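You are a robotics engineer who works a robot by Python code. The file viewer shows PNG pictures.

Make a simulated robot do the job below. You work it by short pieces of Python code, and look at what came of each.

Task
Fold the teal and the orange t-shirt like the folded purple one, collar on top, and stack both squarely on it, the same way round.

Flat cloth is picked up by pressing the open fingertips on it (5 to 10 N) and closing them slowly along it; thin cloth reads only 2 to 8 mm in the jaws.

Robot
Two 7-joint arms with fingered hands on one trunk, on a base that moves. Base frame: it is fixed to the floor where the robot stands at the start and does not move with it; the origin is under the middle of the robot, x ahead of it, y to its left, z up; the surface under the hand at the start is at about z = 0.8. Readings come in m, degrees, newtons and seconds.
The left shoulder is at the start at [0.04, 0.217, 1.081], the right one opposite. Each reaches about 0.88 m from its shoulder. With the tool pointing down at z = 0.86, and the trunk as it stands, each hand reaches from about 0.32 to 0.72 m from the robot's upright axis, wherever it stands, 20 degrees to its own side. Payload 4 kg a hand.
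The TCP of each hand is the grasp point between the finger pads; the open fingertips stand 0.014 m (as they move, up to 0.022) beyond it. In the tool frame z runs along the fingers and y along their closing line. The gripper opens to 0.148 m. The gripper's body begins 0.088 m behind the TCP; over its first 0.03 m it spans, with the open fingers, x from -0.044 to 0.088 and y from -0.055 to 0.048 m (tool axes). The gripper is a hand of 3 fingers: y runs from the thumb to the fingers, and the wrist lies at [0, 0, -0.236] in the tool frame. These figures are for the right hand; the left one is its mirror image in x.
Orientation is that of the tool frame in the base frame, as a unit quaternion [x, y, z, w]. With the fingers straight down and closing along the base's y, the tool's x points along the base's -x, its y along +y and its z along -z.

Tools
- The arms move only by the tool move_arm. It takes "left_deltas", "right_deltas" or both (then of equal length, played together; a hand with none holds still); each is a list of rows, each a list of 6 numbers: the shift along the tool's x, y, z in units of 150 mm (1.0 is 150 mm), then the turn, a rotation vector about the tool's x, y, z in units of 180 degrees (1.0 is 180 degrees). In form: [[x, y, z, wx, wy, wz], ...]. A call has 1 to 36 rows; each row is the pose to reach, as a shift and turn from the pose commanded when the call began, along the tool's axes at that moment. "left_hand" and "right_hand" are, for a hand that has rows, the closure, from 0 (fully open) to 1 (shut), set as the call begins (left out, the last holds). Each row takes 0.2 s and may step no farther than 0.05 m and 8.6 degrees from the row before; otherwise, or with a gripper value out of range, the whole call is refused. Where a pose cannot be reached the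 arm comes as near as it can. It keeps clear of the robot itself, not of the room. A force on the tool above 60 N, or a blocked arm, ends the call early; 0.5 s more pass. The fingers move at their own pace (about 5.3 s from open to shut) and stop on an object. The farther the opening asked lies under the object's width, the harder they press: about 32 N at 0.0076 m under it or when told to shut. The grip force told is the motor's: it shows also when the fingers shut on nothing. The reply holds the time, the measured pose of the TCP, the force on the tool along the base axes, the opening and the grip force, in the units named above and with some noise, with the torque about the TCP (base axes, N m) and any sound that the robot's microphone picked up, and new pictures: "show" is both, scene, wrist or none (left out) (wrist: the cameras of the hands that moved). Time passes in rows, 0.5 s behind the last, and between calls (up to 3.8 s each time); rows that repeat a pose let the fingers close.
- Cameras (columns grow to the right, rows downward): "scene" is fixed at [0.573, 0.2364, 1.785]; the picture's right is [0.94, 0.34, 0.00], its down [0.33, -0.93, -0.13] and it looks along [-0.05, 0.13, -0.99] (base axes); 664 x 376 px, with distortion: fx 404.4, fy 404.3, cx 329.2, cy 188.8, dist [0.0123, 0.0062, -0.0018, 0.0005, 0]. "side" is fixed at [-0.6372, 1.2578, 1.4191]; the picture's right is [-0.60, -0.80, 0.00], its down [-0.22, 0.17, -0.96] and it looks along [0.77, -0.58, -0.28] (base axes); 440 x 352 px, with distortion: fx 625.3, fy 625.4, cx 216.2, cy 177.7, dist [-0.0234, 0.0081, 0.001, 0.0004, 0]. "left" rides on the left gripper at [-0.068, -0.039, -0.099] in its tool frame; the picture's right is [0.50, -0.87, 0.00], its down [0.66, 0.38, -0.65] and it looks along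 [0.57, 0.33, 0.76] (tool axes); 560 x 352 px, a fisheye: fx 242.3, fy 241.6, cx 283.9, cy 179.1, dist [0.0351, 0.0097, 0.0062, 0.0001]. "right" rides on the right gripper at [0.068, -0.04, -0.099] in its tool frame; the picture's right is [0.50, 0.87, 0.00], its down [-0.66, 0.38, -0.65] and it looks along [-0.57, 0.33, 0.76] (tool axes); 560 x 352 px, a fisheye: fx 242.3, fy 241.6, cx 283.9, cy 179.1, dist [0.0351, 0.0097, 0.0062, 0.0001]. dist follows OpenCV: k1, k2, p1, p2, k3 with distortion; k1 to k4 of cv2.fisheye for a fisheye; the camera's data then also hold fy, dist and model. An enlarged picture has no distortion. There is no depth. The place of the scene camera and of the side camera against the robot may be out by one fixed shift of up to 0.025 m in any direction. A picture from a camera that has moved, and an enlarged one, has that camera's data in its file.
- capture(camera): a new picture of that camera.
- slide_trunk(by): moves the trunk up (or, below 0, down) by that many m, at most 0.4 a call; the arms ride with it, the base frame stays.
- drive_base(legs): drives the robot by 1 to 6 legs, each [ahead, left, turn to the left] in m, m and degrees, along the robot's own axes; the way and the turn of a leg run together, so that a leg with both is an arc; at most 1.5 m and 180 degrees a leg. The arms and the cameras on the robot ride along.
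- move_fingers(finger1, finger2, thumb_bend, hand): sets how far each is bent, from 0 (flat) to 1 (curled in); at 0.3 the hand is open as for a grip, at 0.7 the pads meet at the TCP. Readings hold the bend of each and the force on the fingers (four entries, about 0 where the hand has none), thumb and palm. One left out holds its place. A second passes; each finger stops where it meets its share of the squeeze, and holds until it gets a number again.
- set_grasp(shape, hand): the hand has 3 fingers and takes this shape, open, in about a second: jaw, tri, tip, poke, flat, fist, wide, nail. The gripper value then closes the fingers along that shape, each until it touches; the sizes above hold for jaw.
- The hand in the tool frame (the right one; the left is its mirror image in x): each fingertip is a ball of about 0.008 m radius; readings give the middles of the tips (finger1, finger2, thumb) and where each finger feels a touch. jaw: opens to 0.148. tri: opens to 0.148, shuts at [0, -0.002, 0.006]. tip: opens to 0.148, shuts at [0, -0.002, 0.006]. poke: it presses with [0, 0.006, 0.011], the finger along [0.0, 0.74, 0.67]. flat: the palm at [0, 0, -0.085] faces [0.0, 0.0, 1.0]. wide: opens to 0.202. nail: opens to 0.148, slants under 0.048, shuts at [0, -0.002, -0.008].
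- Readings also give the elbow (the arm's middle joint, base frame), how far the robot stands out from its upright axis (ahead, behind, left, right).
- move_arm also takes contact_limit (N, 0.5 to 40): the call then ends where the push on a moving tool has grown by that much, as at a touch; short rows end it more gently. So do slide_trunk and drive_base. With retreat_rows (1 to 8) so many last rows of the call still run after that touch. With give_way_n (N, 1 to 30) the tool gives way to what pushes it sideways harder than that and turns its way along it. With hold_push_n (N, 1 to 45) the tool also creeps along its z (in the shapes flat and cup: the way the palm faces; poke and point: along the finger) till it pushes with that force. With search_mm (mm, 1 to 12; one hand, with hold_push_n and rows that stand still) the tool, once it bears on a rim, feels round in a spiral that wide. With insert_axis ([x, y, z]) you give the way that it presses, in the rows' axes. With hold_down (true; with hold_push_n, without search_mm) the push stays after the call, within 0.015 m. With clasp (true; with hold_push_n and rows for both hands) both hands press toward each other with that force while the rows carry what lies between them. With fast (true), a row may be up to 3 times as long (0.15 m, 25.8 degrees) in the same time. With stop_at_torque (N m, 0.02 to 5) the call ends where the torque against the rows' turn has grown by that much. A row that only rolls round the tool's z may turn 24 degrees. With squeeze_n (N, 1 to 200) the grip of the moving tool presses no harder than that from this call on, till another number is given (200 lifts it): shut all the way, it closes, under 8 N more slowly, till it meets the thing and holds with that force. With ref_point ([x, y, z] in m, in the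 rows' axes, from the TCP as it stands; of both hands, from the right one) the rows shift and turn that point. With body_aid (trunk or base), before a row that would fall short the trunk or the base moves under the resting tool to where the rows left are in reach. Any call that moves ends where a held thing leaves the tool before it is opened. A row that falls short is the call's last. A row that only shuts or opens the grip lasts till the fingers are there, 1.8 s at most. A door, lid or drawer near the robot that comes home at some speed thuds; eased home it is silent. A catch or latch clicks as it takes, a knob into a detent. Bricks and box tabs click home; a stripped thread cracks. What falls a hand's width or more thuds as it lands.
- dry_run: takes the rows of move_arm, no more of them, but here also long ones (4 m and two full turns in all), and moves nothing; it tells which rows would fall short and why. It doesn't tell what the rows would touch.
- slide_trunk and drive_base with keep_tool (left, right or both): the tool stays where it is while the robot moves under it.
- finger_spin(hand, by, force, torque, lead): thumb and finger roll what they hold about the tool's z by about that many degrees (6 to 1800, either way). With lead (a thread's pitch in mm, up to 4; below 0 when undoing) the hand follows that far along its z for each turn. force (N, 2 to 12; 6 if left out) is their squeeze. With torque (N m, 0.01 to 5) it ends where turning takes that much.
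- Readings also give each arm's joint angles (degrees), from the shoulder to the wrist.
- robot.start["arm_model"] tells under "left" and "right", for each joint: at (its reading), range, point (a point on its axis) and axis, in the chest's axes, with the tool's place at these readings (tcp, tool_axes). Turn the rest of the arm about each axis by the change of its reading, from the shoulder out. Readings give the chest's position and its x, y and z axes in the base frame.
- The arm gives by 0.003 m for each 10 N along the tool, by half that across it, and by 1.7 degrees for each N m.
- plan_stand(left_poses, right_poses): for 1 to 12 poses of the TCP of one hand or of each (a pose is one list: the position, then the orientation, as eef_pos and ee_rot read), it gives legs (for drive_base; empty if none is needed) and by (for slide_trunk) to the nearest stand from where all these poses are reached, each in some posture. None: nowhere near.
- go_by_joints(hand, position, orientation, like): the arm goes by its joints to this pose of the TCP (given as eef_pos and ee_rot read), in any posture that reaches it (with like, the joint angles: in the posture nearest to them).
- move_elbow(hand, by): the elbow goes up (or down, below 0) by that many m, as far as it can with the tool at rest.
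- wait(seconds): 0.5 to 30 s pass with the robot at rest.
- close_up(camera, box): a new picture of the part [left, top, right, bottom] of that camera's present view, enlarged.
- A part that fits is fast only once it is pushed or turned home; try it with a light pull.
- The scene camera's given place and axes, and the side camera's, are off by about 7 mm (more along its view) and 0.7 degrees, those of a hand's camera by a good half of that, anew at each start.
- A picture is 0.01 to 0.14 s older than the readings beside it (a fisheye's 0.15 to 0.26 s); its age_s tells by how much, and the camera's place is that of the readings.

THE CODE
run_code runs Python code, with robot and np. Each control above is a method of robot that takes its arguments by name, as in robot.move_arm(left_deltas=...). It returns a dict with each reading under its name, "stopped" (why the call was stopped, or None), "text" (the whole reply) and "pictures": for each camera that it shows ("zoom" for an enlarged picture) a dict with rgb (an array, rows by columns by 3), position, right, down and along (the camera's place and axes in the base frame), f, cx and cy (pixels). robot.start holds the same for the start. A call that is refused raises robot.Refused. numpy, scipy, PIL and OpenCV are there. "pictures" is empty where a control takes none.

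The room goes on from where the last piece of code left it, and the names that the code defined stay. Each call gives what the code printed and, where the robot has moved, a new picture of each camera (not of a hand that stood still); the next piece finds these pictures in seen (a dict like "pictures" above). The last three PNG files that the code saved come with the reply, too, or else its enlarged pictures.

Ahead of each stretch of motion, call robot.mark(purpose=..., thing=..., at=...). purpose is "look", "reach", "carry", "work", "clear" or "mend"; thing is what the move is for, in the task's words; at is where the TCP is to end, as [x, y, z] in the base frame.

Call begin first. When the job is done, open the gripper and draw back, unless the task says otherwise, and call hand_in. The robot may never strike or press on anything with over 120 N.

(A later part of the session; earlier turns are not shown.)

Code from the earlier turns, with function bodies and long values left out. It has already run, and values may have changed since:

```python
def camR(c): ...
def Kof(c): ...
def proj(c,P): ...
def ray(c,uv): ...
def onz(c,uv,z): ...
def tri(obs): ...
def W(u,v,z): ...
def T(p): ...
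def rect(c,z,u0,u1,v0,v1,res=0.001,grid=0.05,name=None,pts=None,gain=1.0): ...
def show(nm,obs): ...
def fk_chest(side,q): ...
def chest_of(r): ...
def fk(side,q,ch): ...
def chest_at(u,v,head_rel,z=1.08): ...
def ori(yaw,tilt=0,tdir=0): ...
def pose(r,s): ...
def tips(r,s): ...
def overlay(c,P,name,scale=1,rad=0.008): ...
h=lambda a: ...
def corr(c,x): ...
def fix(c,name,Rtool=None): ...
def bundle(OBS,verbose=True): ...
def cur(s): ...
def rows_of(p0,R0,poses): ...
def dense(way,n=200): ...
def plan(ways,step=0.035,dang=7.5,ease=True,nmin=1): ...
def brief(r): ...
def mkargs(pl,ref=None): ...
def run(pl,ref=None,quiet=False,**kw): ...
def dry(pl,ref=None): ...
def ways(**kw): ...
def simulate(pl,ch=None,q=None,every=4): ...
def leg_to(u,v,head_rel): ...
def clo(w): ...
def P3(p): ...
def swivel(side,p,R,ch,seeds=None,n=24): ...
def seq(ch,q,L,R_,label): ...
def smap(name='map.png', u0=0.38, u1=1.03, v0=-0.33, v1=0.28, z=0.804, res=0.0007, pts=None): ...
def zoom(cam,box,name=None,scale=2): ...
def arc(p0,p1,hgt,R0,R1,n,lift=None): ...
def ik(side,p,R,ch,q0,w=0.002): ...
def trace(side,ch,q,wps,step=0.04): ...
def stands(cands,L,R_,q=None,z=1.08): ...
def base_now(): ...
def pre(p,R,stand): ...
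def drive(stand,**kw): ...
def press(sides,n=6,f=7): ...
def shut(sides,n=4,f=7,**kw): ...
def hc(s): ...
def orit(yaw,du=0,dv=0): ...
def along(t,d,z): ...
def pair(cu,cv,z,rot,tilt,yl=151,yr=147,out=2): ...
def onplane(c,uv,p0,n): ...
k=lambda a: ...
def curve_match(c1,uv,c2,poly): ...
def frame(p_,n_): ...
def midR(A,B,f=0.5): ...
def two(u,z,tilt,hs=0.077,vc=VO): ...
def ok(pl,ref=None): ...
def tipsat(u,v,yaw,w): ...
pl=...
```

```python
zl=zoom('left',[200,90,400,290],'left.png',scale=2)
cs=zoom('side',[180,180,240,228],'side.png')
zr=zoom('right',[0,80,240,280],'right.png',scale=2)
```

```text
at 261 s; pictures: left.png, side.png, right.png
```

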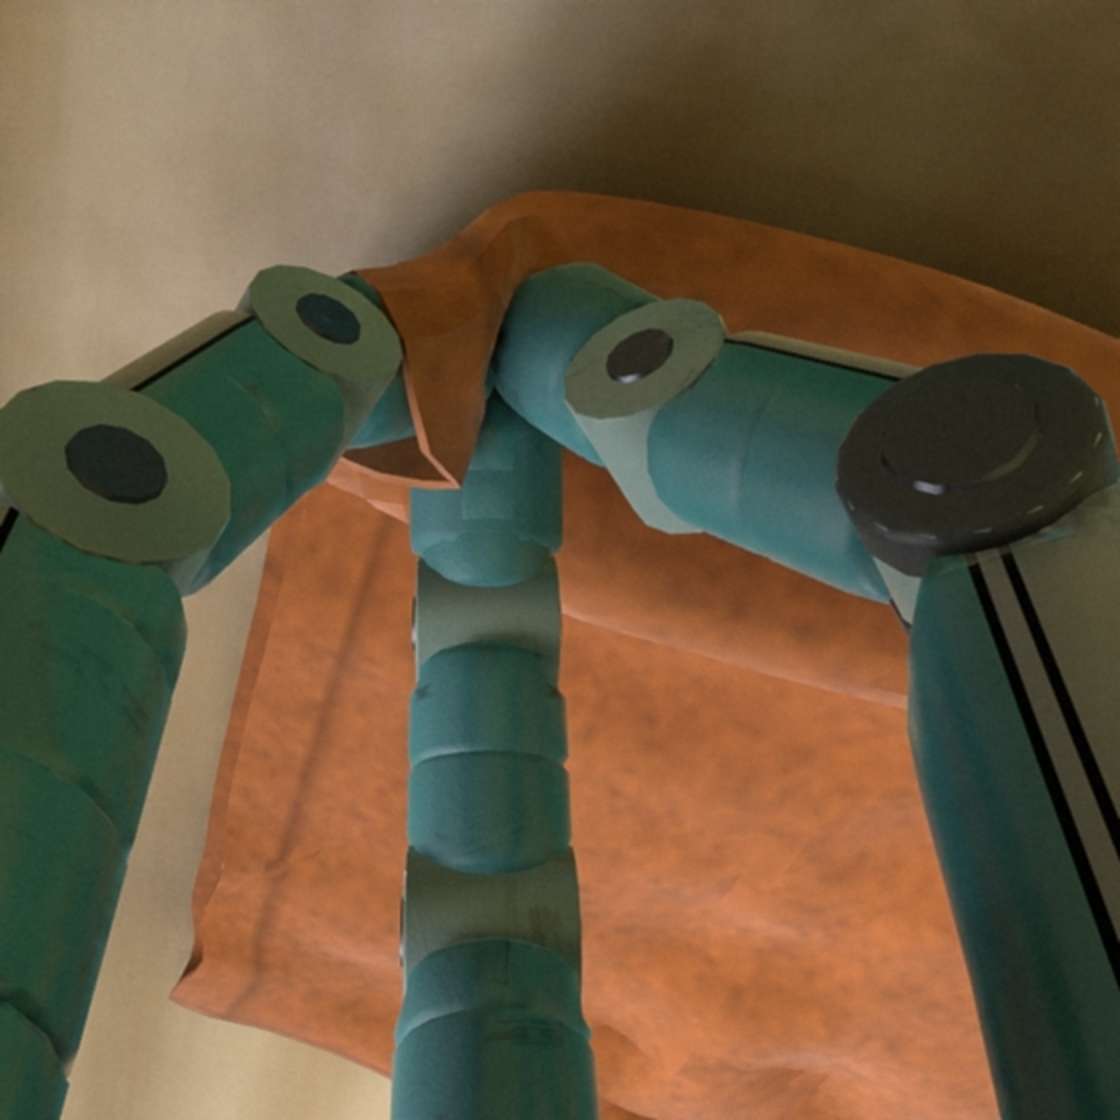

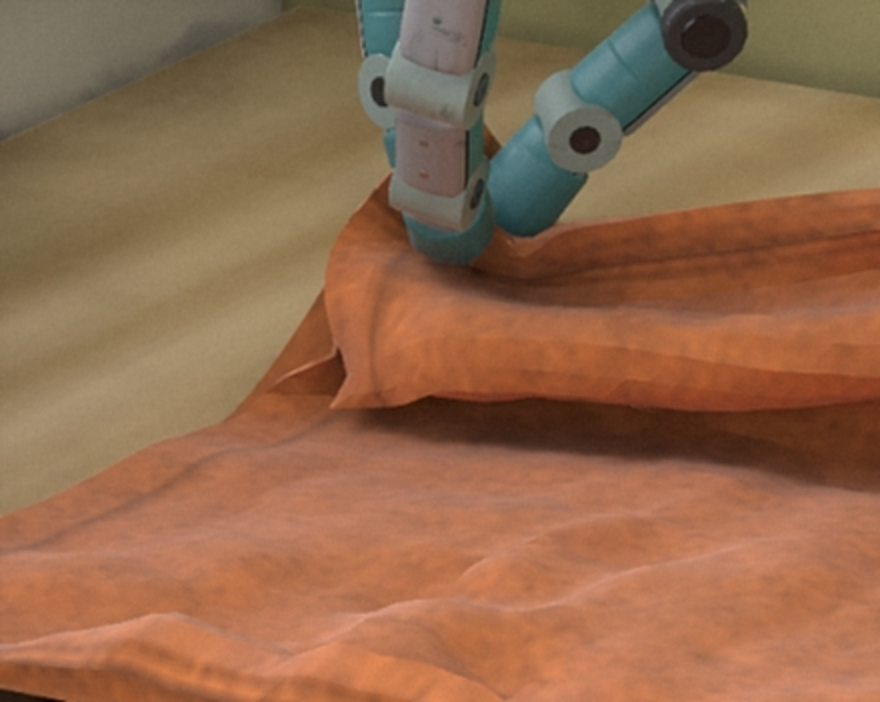

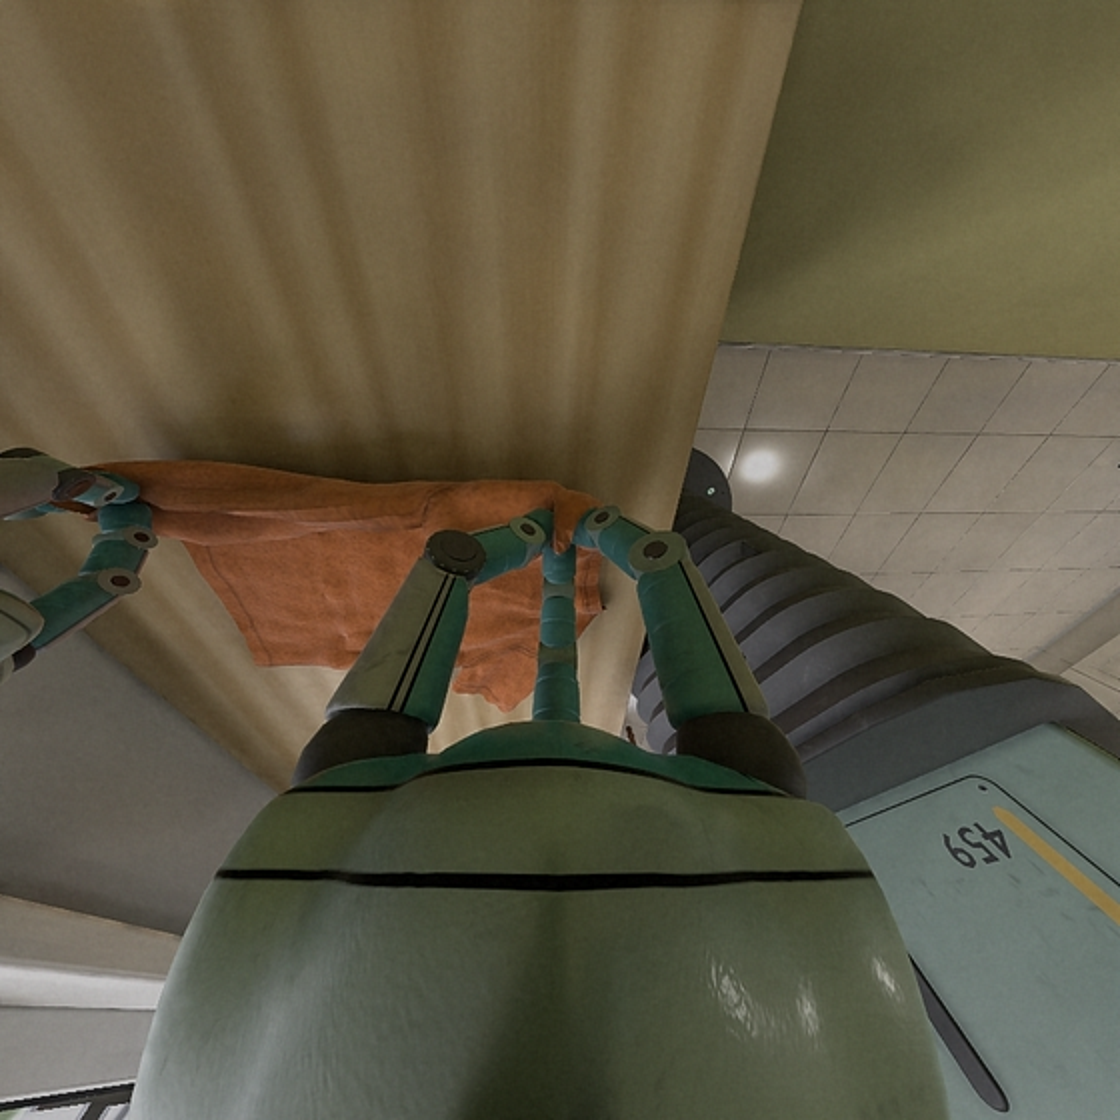

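```python
pl=plan(ways(left=[(W(0.845,-0.131,0.846),ori(40,18,-35)),(W(0.851,-0.126,0.834),ori(38,20,-45))],
             right=[(W(0.563,-0.082,0.888),ori(150,6,-80)),(W(0.574,-0.042,0.845),ori(146,8,-20))]),step=0.02,dang=6)
simulate(pl)
if ok(pl):
    robot.mark(purpose='work',thing='orange t-shirt (right side fold)',at=P3(pl['right'][-1][0]))
    r=run(pl)
    zz,raw=smap('map.png',0.42,0.92,-0.25,0.22,res=0.0005)
    cs=zoom('side',[150,170,330,300],'side.png')
```

```text
left rows 8 worst 0.0000 q [95, 7, -111, 48, -99, 70, -93] elbow end [0.653 0.167 1.102] elbow v [0.122 0.167] zmin 1.102
right rows 8 worst 0.0000 q [102, 12, -104, 111, -118, 90, 79] elbow end [ 0.42  -0.273  1.145] elbow v [-0.287 -0.273] zmin 1.145
l uvz [ 0.8515 -0.1257  0.8337] yaw 38.6 z [ 0.24 -0.23 -0.94] F [-1.6  0.8  1.2] w 0.0 g 31.7 elb [0.651 0.17  1.107] q [96, 7, -112, 49, -99, 71, -93]
r uvz [ 0.5736 -0.0415  0.8454] yaw 145.7 z [ 0.13 -0.04 -0.99] F [0.4 0.6 0.2] w 0.0 g 31.6 elb [ 0.418 -0.271  1.148] q [102, 12, -104, 111, -118, 90, 80]
t 264.3 base [0.185 0.146] head -27.0 chest z 1.0792
   left joints allow a turn about the tool's z of [70.0, -270.0]
   right joints allow a turn about the tool's z of [120.0, -250.0]
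at 264 s; pictures: scene, right, left, side, map.png, side.png
```

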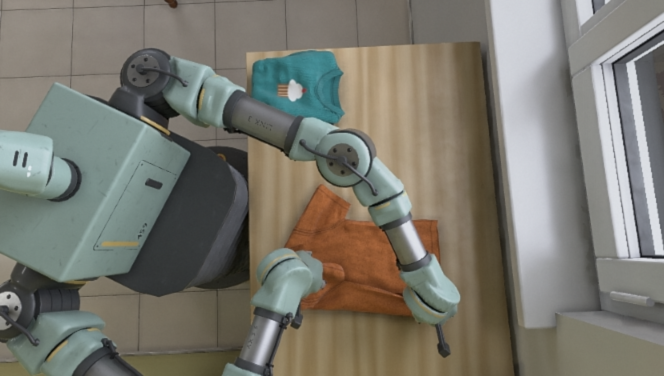

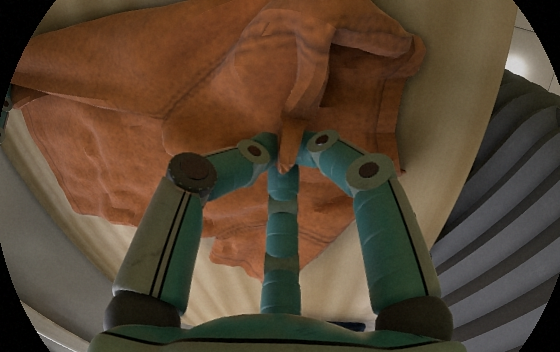

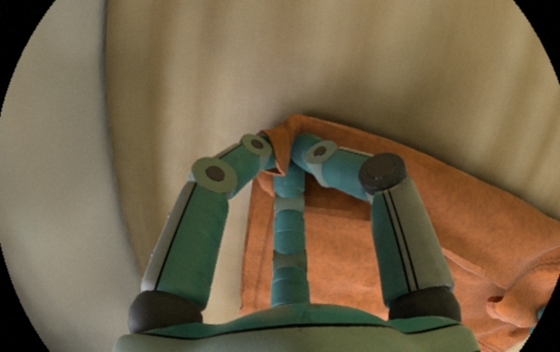

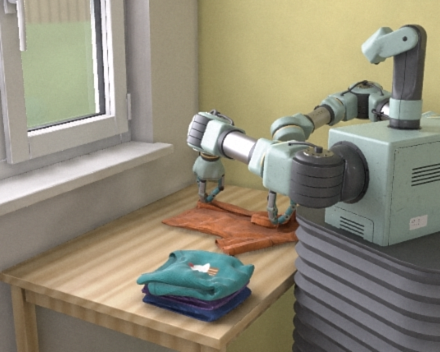

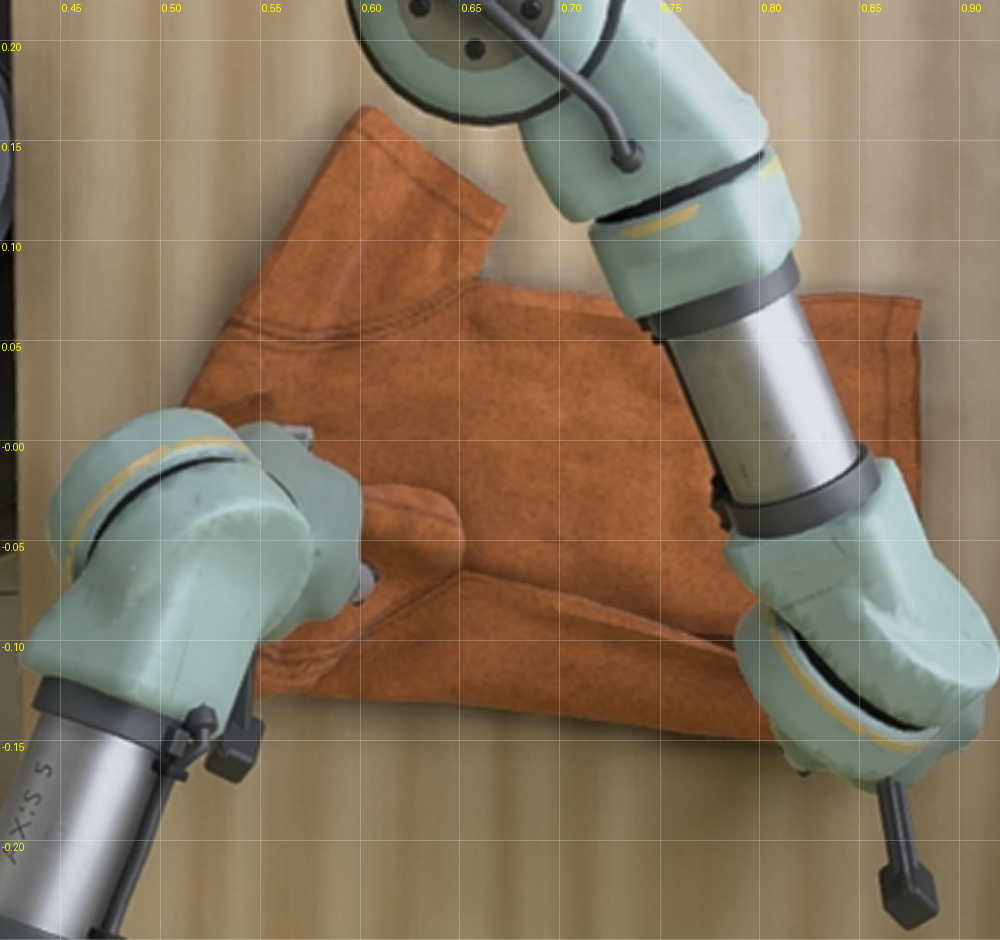

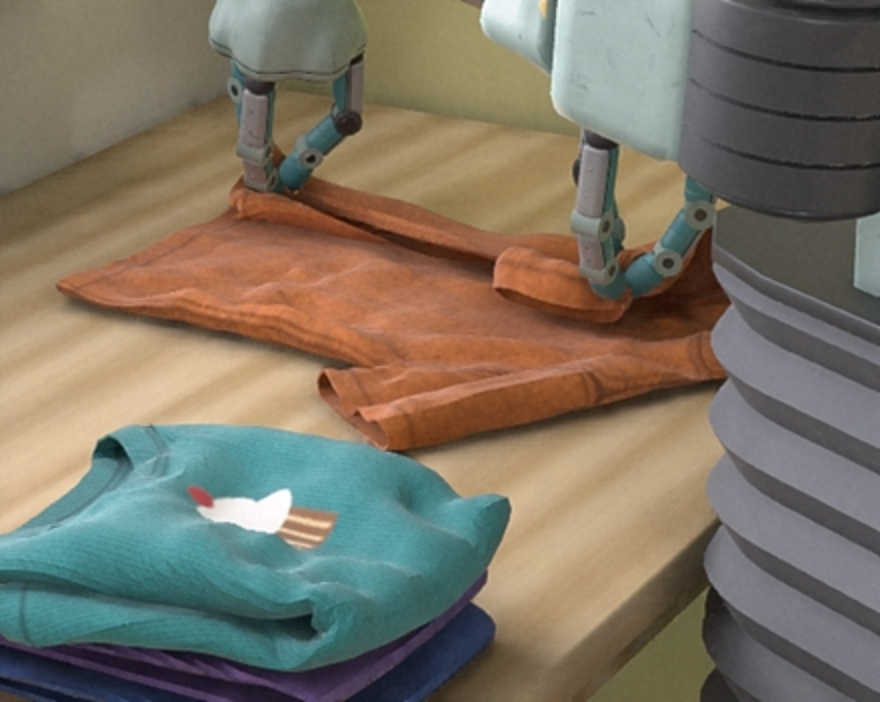

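```python
pl=plan(ways(right=[(W(0.580,-0.075,0.895),ori(148,8,-90)),(W(0.583,-0.135,0.902),ori(150,14,-105)),(W(0.587,-0.105,0.876),ori(148,12,-90)),(W(0.589,-0.062,0.845),ori(144,8,-50))]),step=0.022,dang=6)
simulate(pl)
if ok(pl):
    robot.mark(purpose='work',thing='orange t-shirt (right side fold)',at=P3(pl['right'][-1][0]))
    r=run(pl)
    zz,raw=smap('map.png',0.42,0.92,-0.25,0.22,res=0.0005)
    cs=zoom('side',[150,170,330,300],'side.png')
```

```text
right rows 11 worst 0.0000 q [102, 11, -106, 105, -116, 93, 74] elbow end [ 0.424 -0.266  1.149] elbow v [-0.27  -0.261] zmin 1.149
l uvz [ 0.8514 -0.1261  0.8344] yaw 38.6 z [ 0.24 -0.23 -0.94] F [-0.3  0.8  1.1] w 0.0 g 31.4 elb [0.651 0.17  1.107] q [96, 7, -112, 49, -100, 71, -92]
r uvz [ 0.5893 -0.0615  0.8455] yaw 144.3 z [ 0.09 -0.11 -0.99] F [-0.1  0.7  0.2] w 0.0 g 32.0 elb [ 0.422 -0.263  1.155] q [103, 11, -106, 106, -116, 92, 75]
t 267.1 base [0.185 0.146] head -27.0 chest z 1.0792
   right joints allow a turn about the tool's z of [130.0, -250.0]
at 267 s; pictures: scene, right, side, map.png, side.png
```

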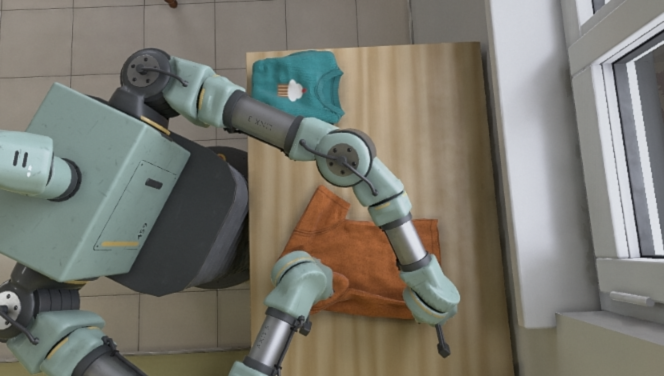

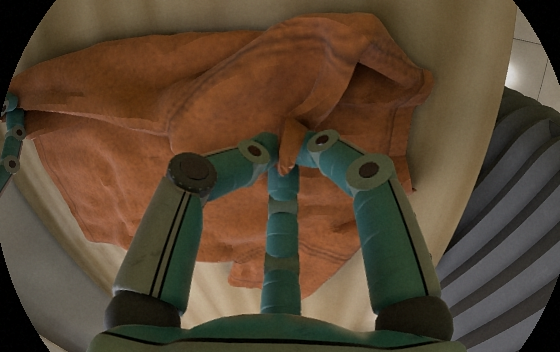

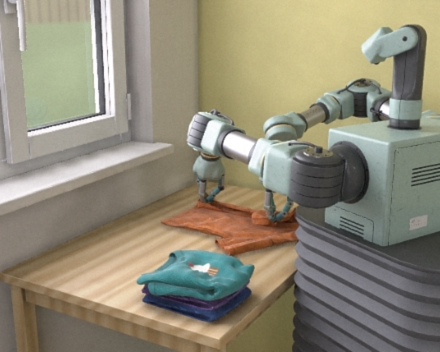

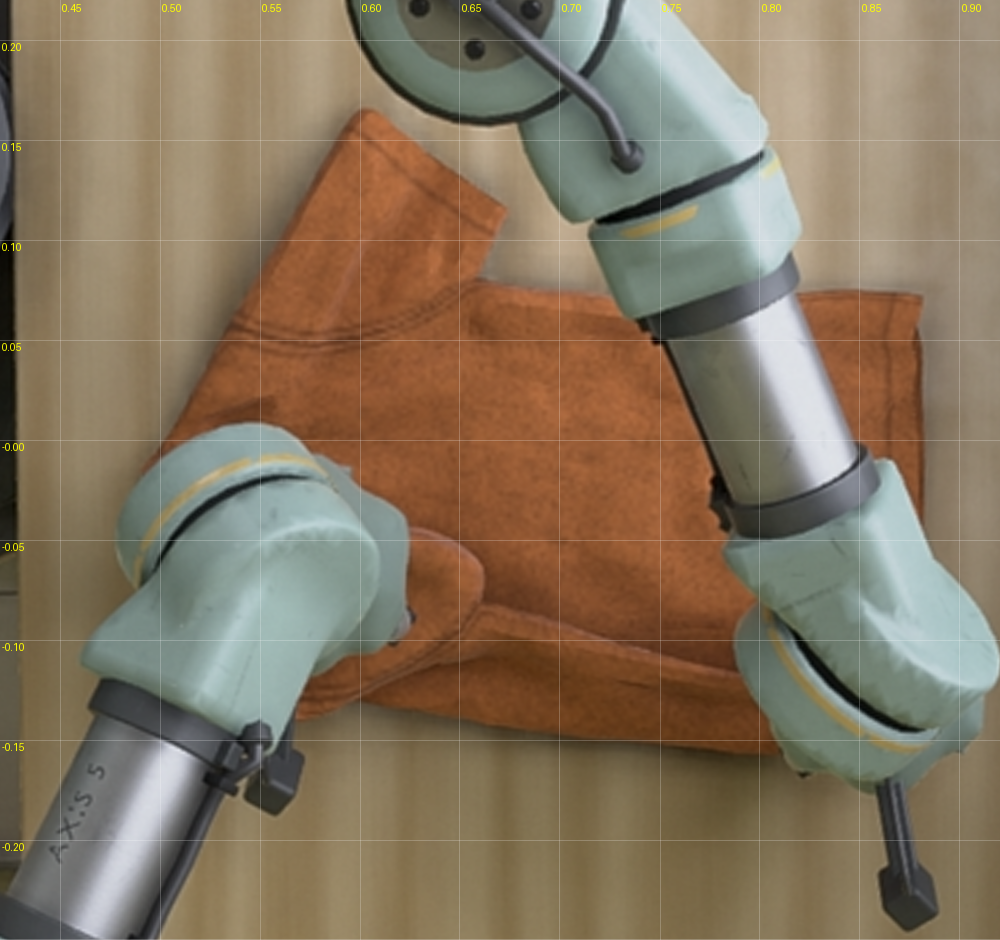

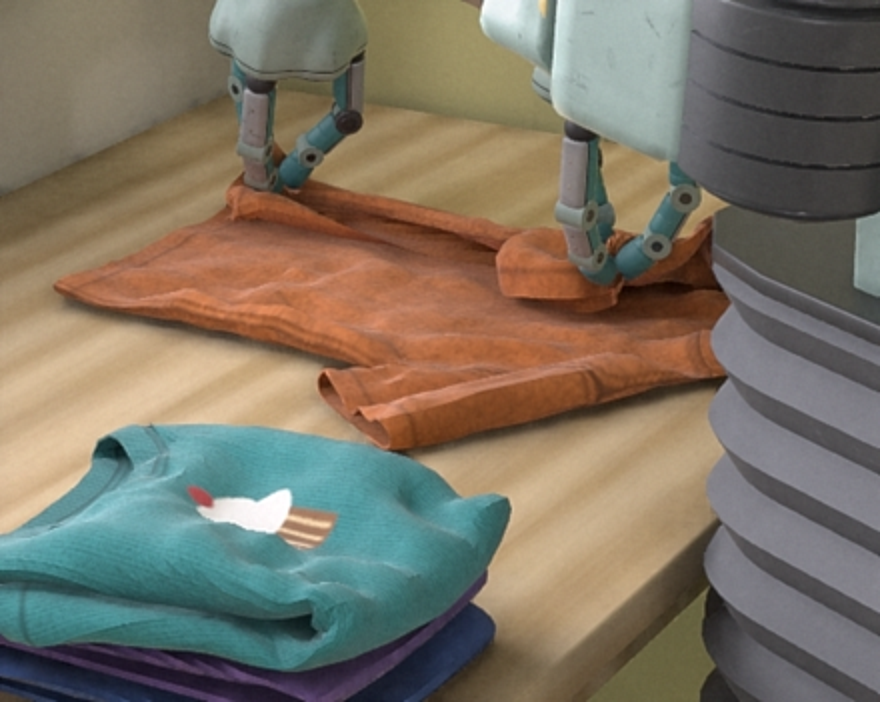

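```python
pl=plan(ways(left=[(W(0.858,-0.118,0.834),ori(38,20,-45)),(W(0.872,-0.085,0.837),ori(42,20,-40)),(W(0.872,-0.05,0.858),ori(55,16,-30)),(W(0.858,0.03,0.885),ori(80,6,-20))],
             right=[(W(0.594,-0.048,0.842),ori(144,8,-50)),(W(0.615,-0.005,0.842),ori(140,5,-50)),(W(0.622,0.025,0.868),ori(132,0,0)),(W(0.612,0.07,0.90),ori(112,0,0))]),step=0.022,dang=7.5)
for s in pl: pl[s]=[cur(s)]*3+pl[s]
simulate(pl)
if ok(pl):
    robot.mark(purpose='clear',thing='orange t-shirt',at=P3(pl['right'][-1][0]))
    r=run(pl,left_hand=clo(0.04),right_hand=clo(0.04))
    zz,raw=smap('map.png',0.42,0.92,-0.25,0.22,res=0.0005)
    cs=zoom('side',[150,170,330,300],'side.png')
```

```text
left rows 13 worst 0.0000 q [105, 22, -117, 60, -97, 89, -65] elbow end [0.673 0.263 1.159] elbow v [0.165 0.263] zmin 1.102
right rows 13 worst 0.0000 q [103, -6, -95, 87, -108, 102, 101] elbow end [ 0.467 -0.168  1.157] elbow v [-0.265 -0.168] zmin 1.137
l uvz [0.8589 0.0305 0.8842] yaw 79.8 z [ 0.1  -0.04 -0.99] F [ 0.1 -0.   0.5] w 0.0411 g 0.0 elb [0.671 0.267 1.161] q [106, 22, -117, 61, -97, 89, -65]
r uvz [0.6126 0.0704 0.899 ] yaw 111.9 z [-0. -0. -1.] F [0.7 1.  0.3] w 0.0415 g 0.0 elb [ 0.466 -0.167  1.16 ] q [103, -6, -95, 88, -108, 102, 102]
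t 271.7 base [0.185 0.146] head -27.0 chest z 1.0792
   left joints allow a turn about the tool's z of [100.0, -240.0]
   right joints allow a turn about the tool's z of [100.0, -270.0]
at 272 s; pictures: scene, right, left, side, map.png, side.png
```

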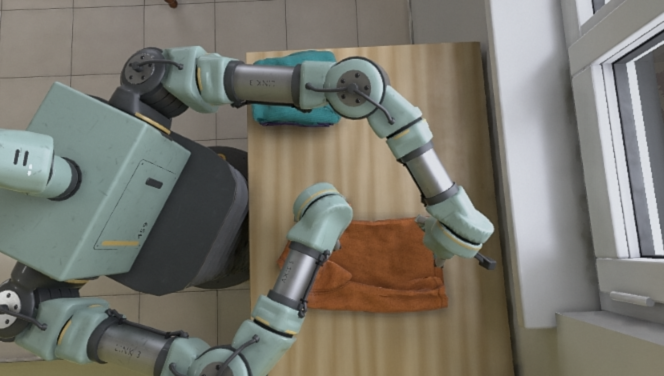

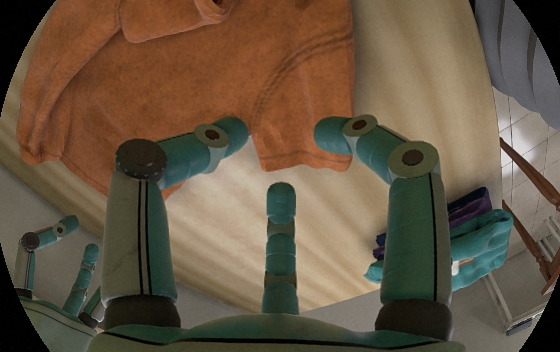

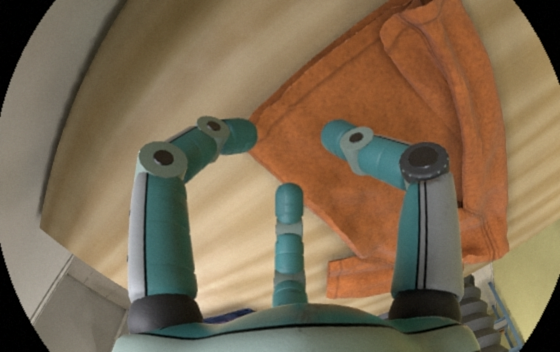

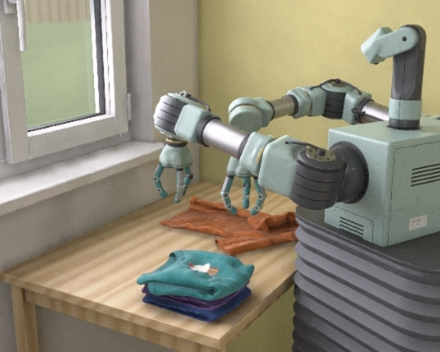

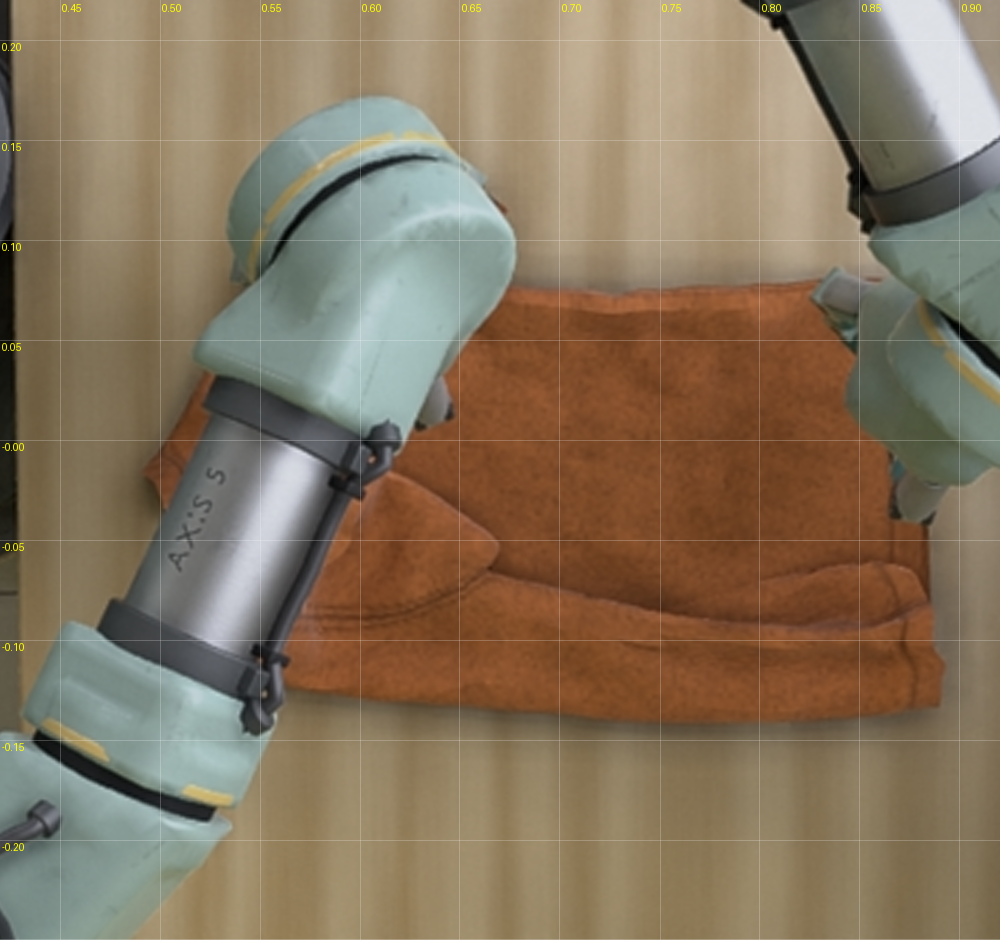

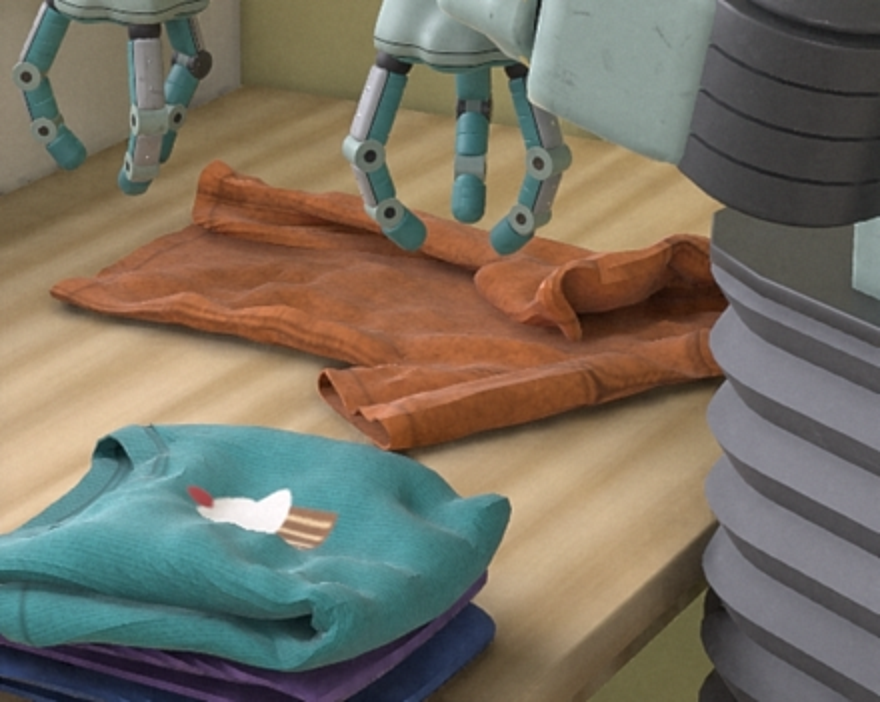

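```python
cR=hc('right'); cL=hc('left')
_=rect(cR,0.808,0.48,0.74,-0.08,0.20,res=0.0004,grid=0.02,name='a.png',gain=1.3)
_=rect(cL,0.808,0.66,0.92,-0.16,0.12,res=0.0004,grid=0.02,name='b.png')
zl=zoom('left',[450,180,540,290],'left.png',scale=1)
```

```text
at 272 s; pictures: a.png, b.png, left.png
```

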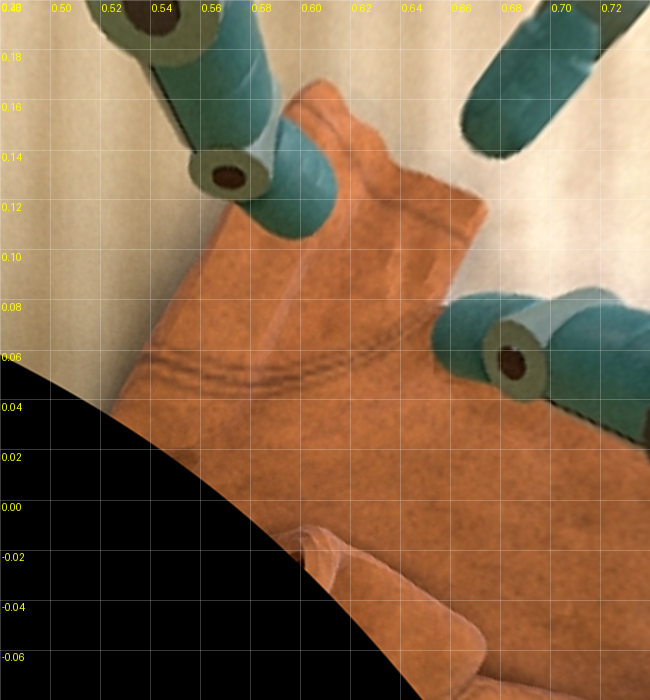

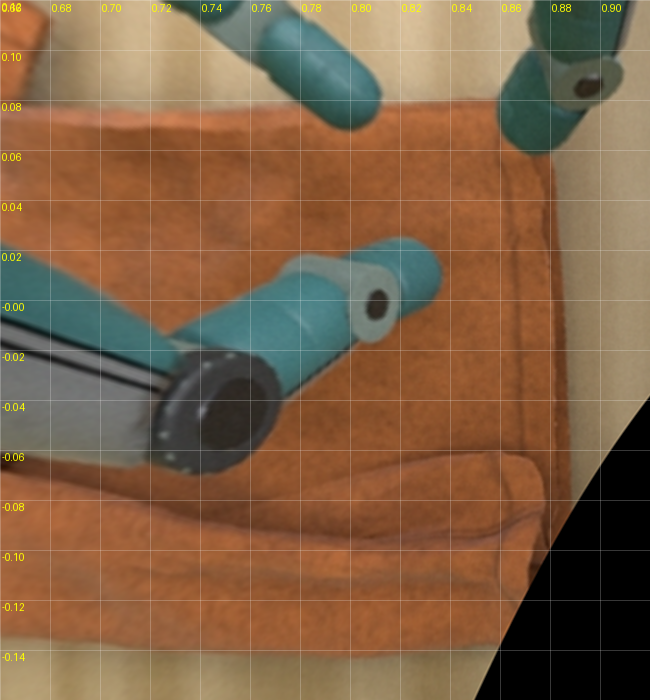

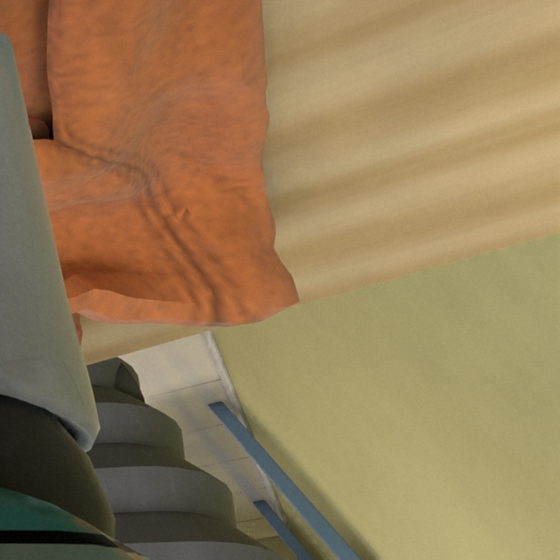

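```python
pl=plan(ways(left=[(W(0.852,0.07,0.868),ori(88,0,0)),(W(0.850,0.078,0.824),ori(90,0,0))],
             right=[(W(0.628,0.128,0.872),ori(66,0,0)),(W(0.632,0.139,0.824),ori(54,0,0))]),step=0.03,dang=8.2)
simulate(pl)
if ok(pl):
    robot.mark(purpose='reach',thing='orange t-shirt (left cuff and hem corner)',at=P3(pl['right'][-1][0]))
    r=run(pl,quiet=True)
    r=press(['left','right'],n=4,f=7); 
    r=shut(['left','right'],n=4,f=7)
    zl=zoom('left',[200,80,380,240],'left.png',scale=1); zr=zoom('right',[190,80,370,240],'right.png',scale=1)
```

```text
left rows 9 worst 0.0000 q [100, 27, -118, 62, -96, 88, -58] elbow end [0.682 0.291 1.126] elbow v [0.266 0.291] zmin 1.126
right rows 9 worst 0.0000 q [91, -17, -96, 75, -119, 102, 159] elbow end [ 0.489 -0.099  1.084] elbow v [-0.16  -0.099] zmin 1.084
l uvz [0.8503 0.077  0.8161] yaw 89.9 z [ 0.   -0.01 -1.  ] F [ 0.5 -0.6  6. ] w 0.0003 g 31.5 elb [0.681 0.295 1.124] q [100, 27, -117, 64, -97, 87, -57]
r uvz [0.6317 0.1402 0.8162] yaw 54.3 z [ 0.  0. -1.] F [-0.7  1.8  6.8] w 0.0023 g 32.2 elb [ 0.486 -0.099  1.083] q [91, -17, -96, 76, -119, 101, 160]
t 278.6 base [0.185 0.146] head -27.0 chest z 1.0793
   left_mean force [0.7, -0.29, 5.49]
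   right_mean force [-1.28, 1.62, 5.75]
   right_touch [[0.0043, 0.0039, 0.0166], [-0.0043, 0.006, 0.0159], None]
   left joints allow a turn about the tool's z of [110.0, -230.0]
   right joints allow a turn about the tool's z of [30.0, -330.0]
at 279 s; pictures: scene, right, left, side, left.png, right.png
```

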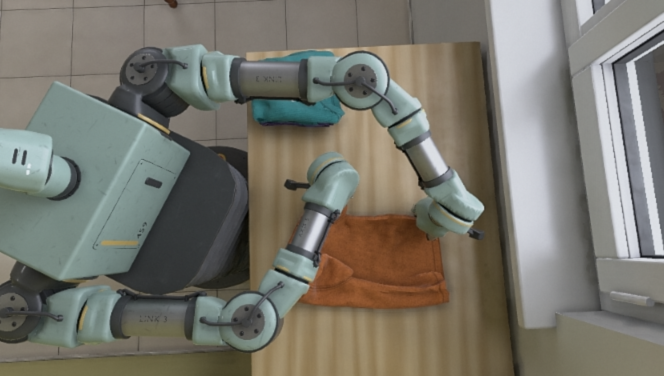

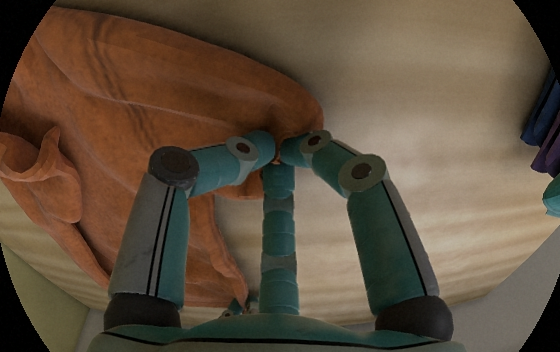

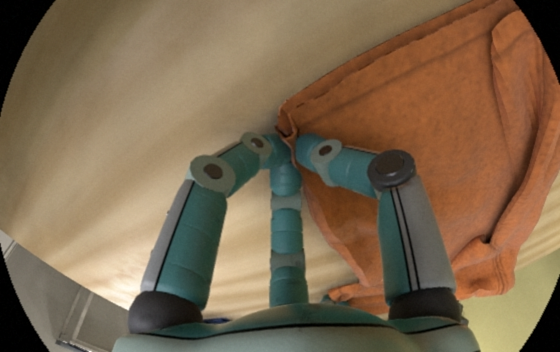

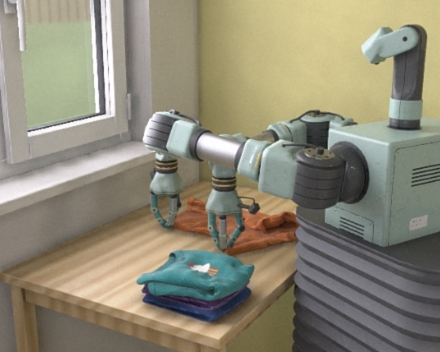

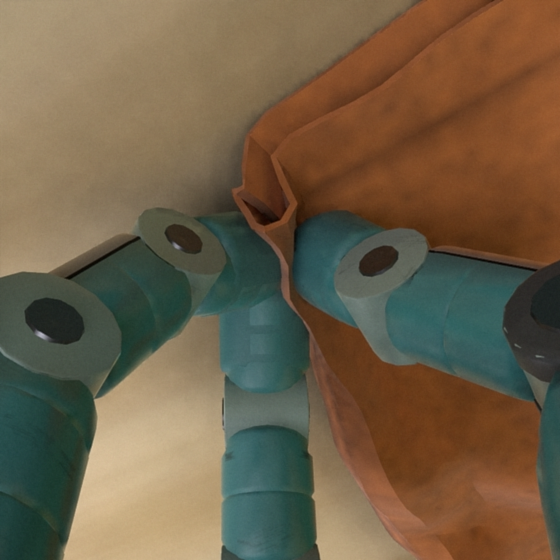

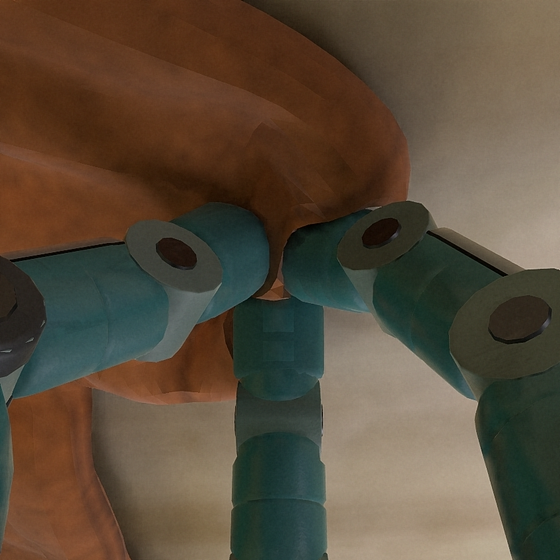

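```python
pl=plan(ways(left=[(W(0.843,0.100,0.833),ori(90,4,90)),(W(0.826,0.143,0.845),ori(90,10,90))],
             right=[(W(0.624,0.158,0.842),ori(58,7,70)),(W(0.604,0.192,0.868),ori(64,16,75))]),step=0.022,dang=7)
simulate(pl)
if ok(pl):
    robot.mark(purpose='work',thing='orange t-shirt (left side fold)',at=P3(W(0.60,0.0,0.845)))
    r=run(pl)
    zz,raw=smap('map.png',0.42,0.92,-0.2,0.27,res=0.0005)
    cs=zoom('side',[150,170,330,300],'side.png')
```

```text
left rows 5 worst 0.0000 q [107, 31, -125, 74, -101, 95, -56] elbow end [0.676 0.323 1.159] elbow v [0.292 0.323] zmin 1.126
right rows 5 worst 0.0000 q [89, -12, -86, 89, -119, 93, 162] elbow end [ 0.483 -0.129  1.076] elbow v [-0.129 -0.105] zmin 1.076
l uvz [0.8253 0.1438 0.8417] yaw 90.0 z [ 0.    0.18 -0.98] F [ 1.   0.  -0.4] w 0.0003 g 32.1 elb [0.675 0.326 1.162] q [108, 31, -125, 76, -102, 95, -54]
r uvz [0.6043 0.1912 0.8651] yaw 63.3 z [ 0.07  0.27 -0.96] F [-0.7  1.4  0.3] w 0.0023 g 32.1 elb [ 0.483 -0.131  1.075] q [89, -12, -86, 90, -119, 93, 164]
t 280.2 base [0.185 0.146] head -27.0 chest z 1.0792
   left joints allow a turn about the tool's z of [110.0, -230.0]
   right joints allow a turn about the tool's z of [30.0, -340.0]
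at 280 s; pictures: scene, right, left, side, map.png, side.png
```

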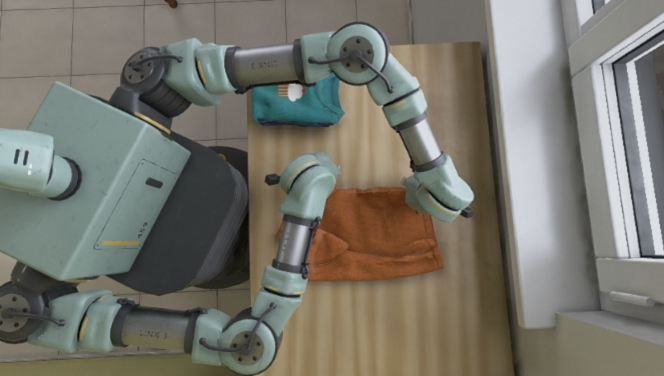

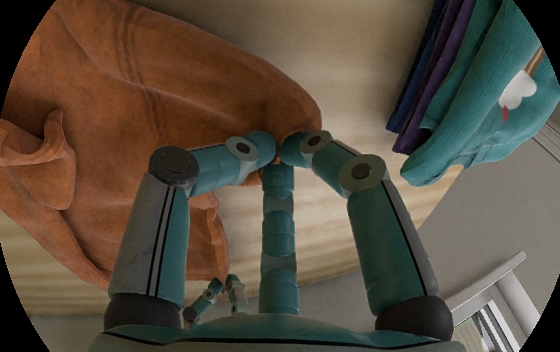

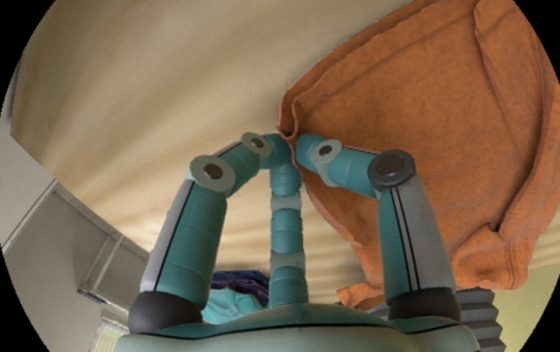

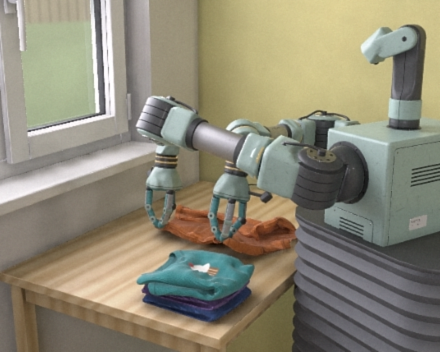

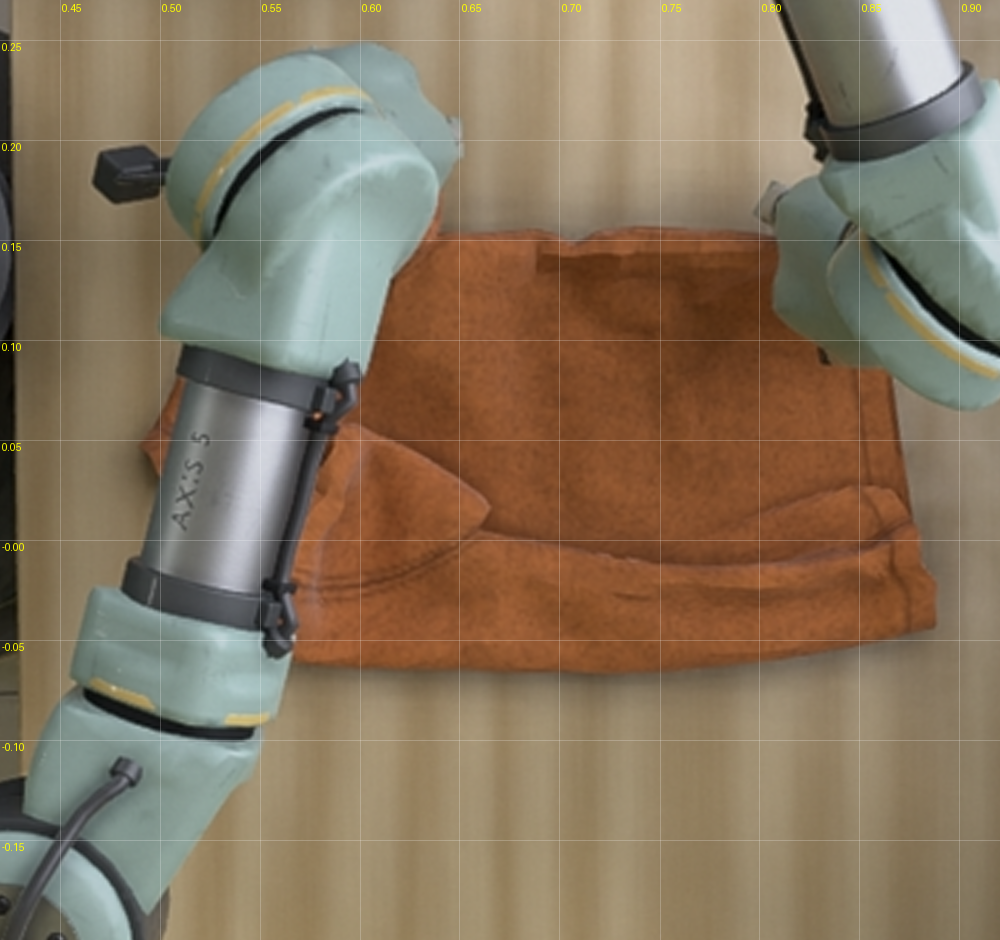

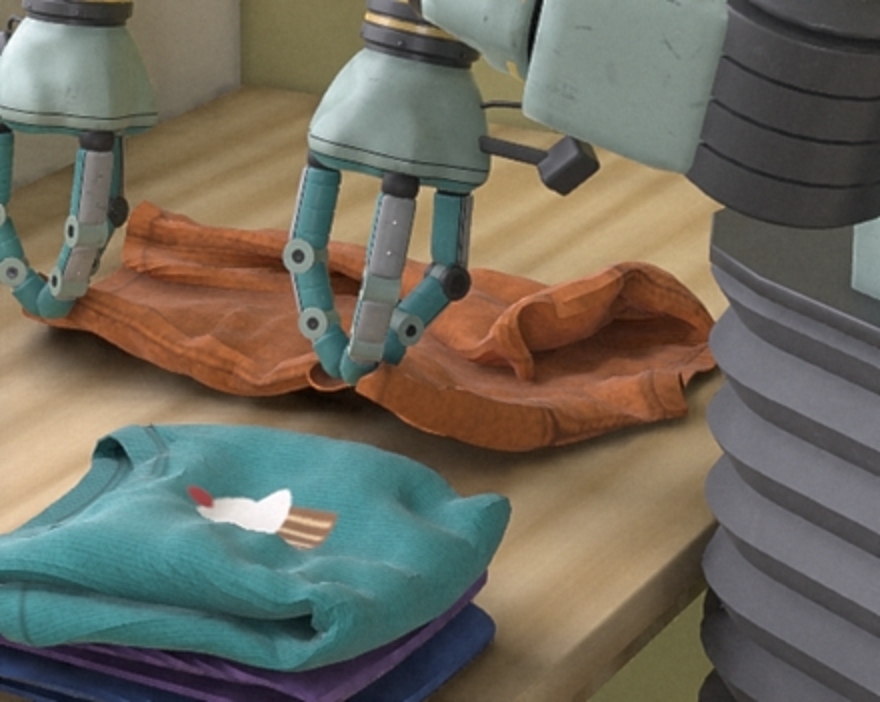

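```python
pl=plan(ways(left=[(W(0.834,0.118,0.856),ori(92,20,92)),(W(0.842,0.094,0.838),ori(93,30,93))],
             right=[(W(0.614,0.098,0.918),ori(92,18,95)),(W(0.626,0.002,0.852),ori(122,18,110))]),step=0.024,dang=7)
simulate(pl)
if ok(pl) and False: pass
```

```text
left rows 11 worst 0.0000 q [96, 6, -126, 35, -117, 123, -79] elbow end [0.653 0.168 1.098] elbow v [0.168 0.316] zmin 1.098
right rows 11 worst 0.0000 q [91, 8, -92, 82, -102, 96, 75] elbow end [ 0.441 -0.25   1.083] elbow v [-0.25  -0.138] zmin 1.079
at 280 s; pictures: scene, side
```

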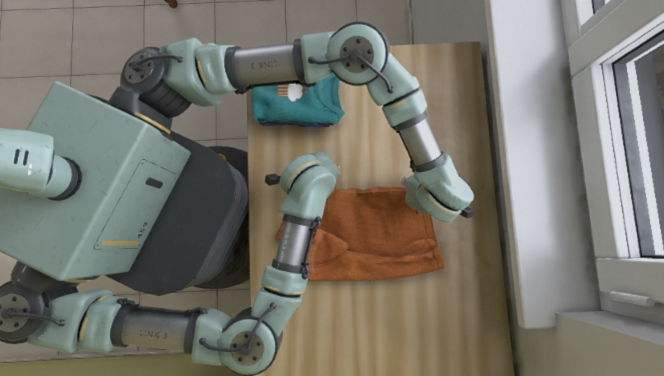

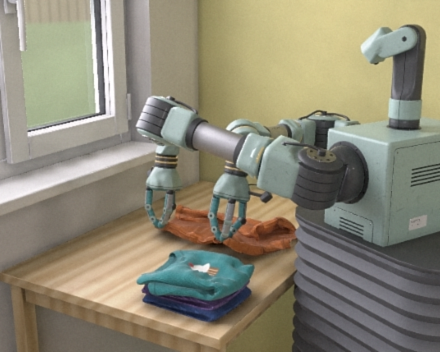

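```python
pl=plan(ways(left=[(W(0.834,0.118,0.856),ori(92,20,85)),(W(0.842,0.094,0.838),ori(93,29,76))],
             right=[(W(0.614,0.098,0.918),ori(92,19,95)),(W(0.626,0.002,0.852),ori(122,22,110))]),step=0.024,dang=7)
simulate(pl)
if ok(pl):
    r=run(pl)
    zz,raw=smap('map.png',0.42,0.92,-0.2,0.27,res=0.0005)
    cs=zoom('side',[150,170,330,300],'side.png')
```

```text
left rows 11 worst 0.0000 q [101, 12, -126, 55, -116, 111, -59] elbow end [0.664 0.203 1.128] elbow v [0.203 0.317] zmin 1.128
right rows 11 worst 0.0000 q [89, 9, -90, 80, -100, 97, 72] elbow end [ 0.438 -0.255  1.073] elbow v [-0.255 -0.138] zmin 1.073
l uvz [0.8425 0.0932 0.8388] yaw 95.3 z [ 0.11  0.47 -0.88] F [ 1.2  0.2 -0.4] w 0.0003 g 31.8 elb [0.661 0.204 1.137] q [102, 12, -128, 57, -113, 110, -58]
r uvz [0.6258 0.0014 0.8521] yaw 123.0 z [-0.12  0.35 -0.93] F [0.2 1.5 1. ] w 0.0025 g 31.4 elb [ 0.434 -0.257  1.078] q [90, 9, -90, 82, -100, 96, 73]
t 283.0 base [0.185 0.146] head -27.0 chest z 1.0788
   left joints allow a turn about the tool's z of [110.0, -250.0]
   right joints allow a turn about the tool's z of [100.0, -240.0]
at 283 s; pictures: scene, right, left, side, map.png, side.png
```

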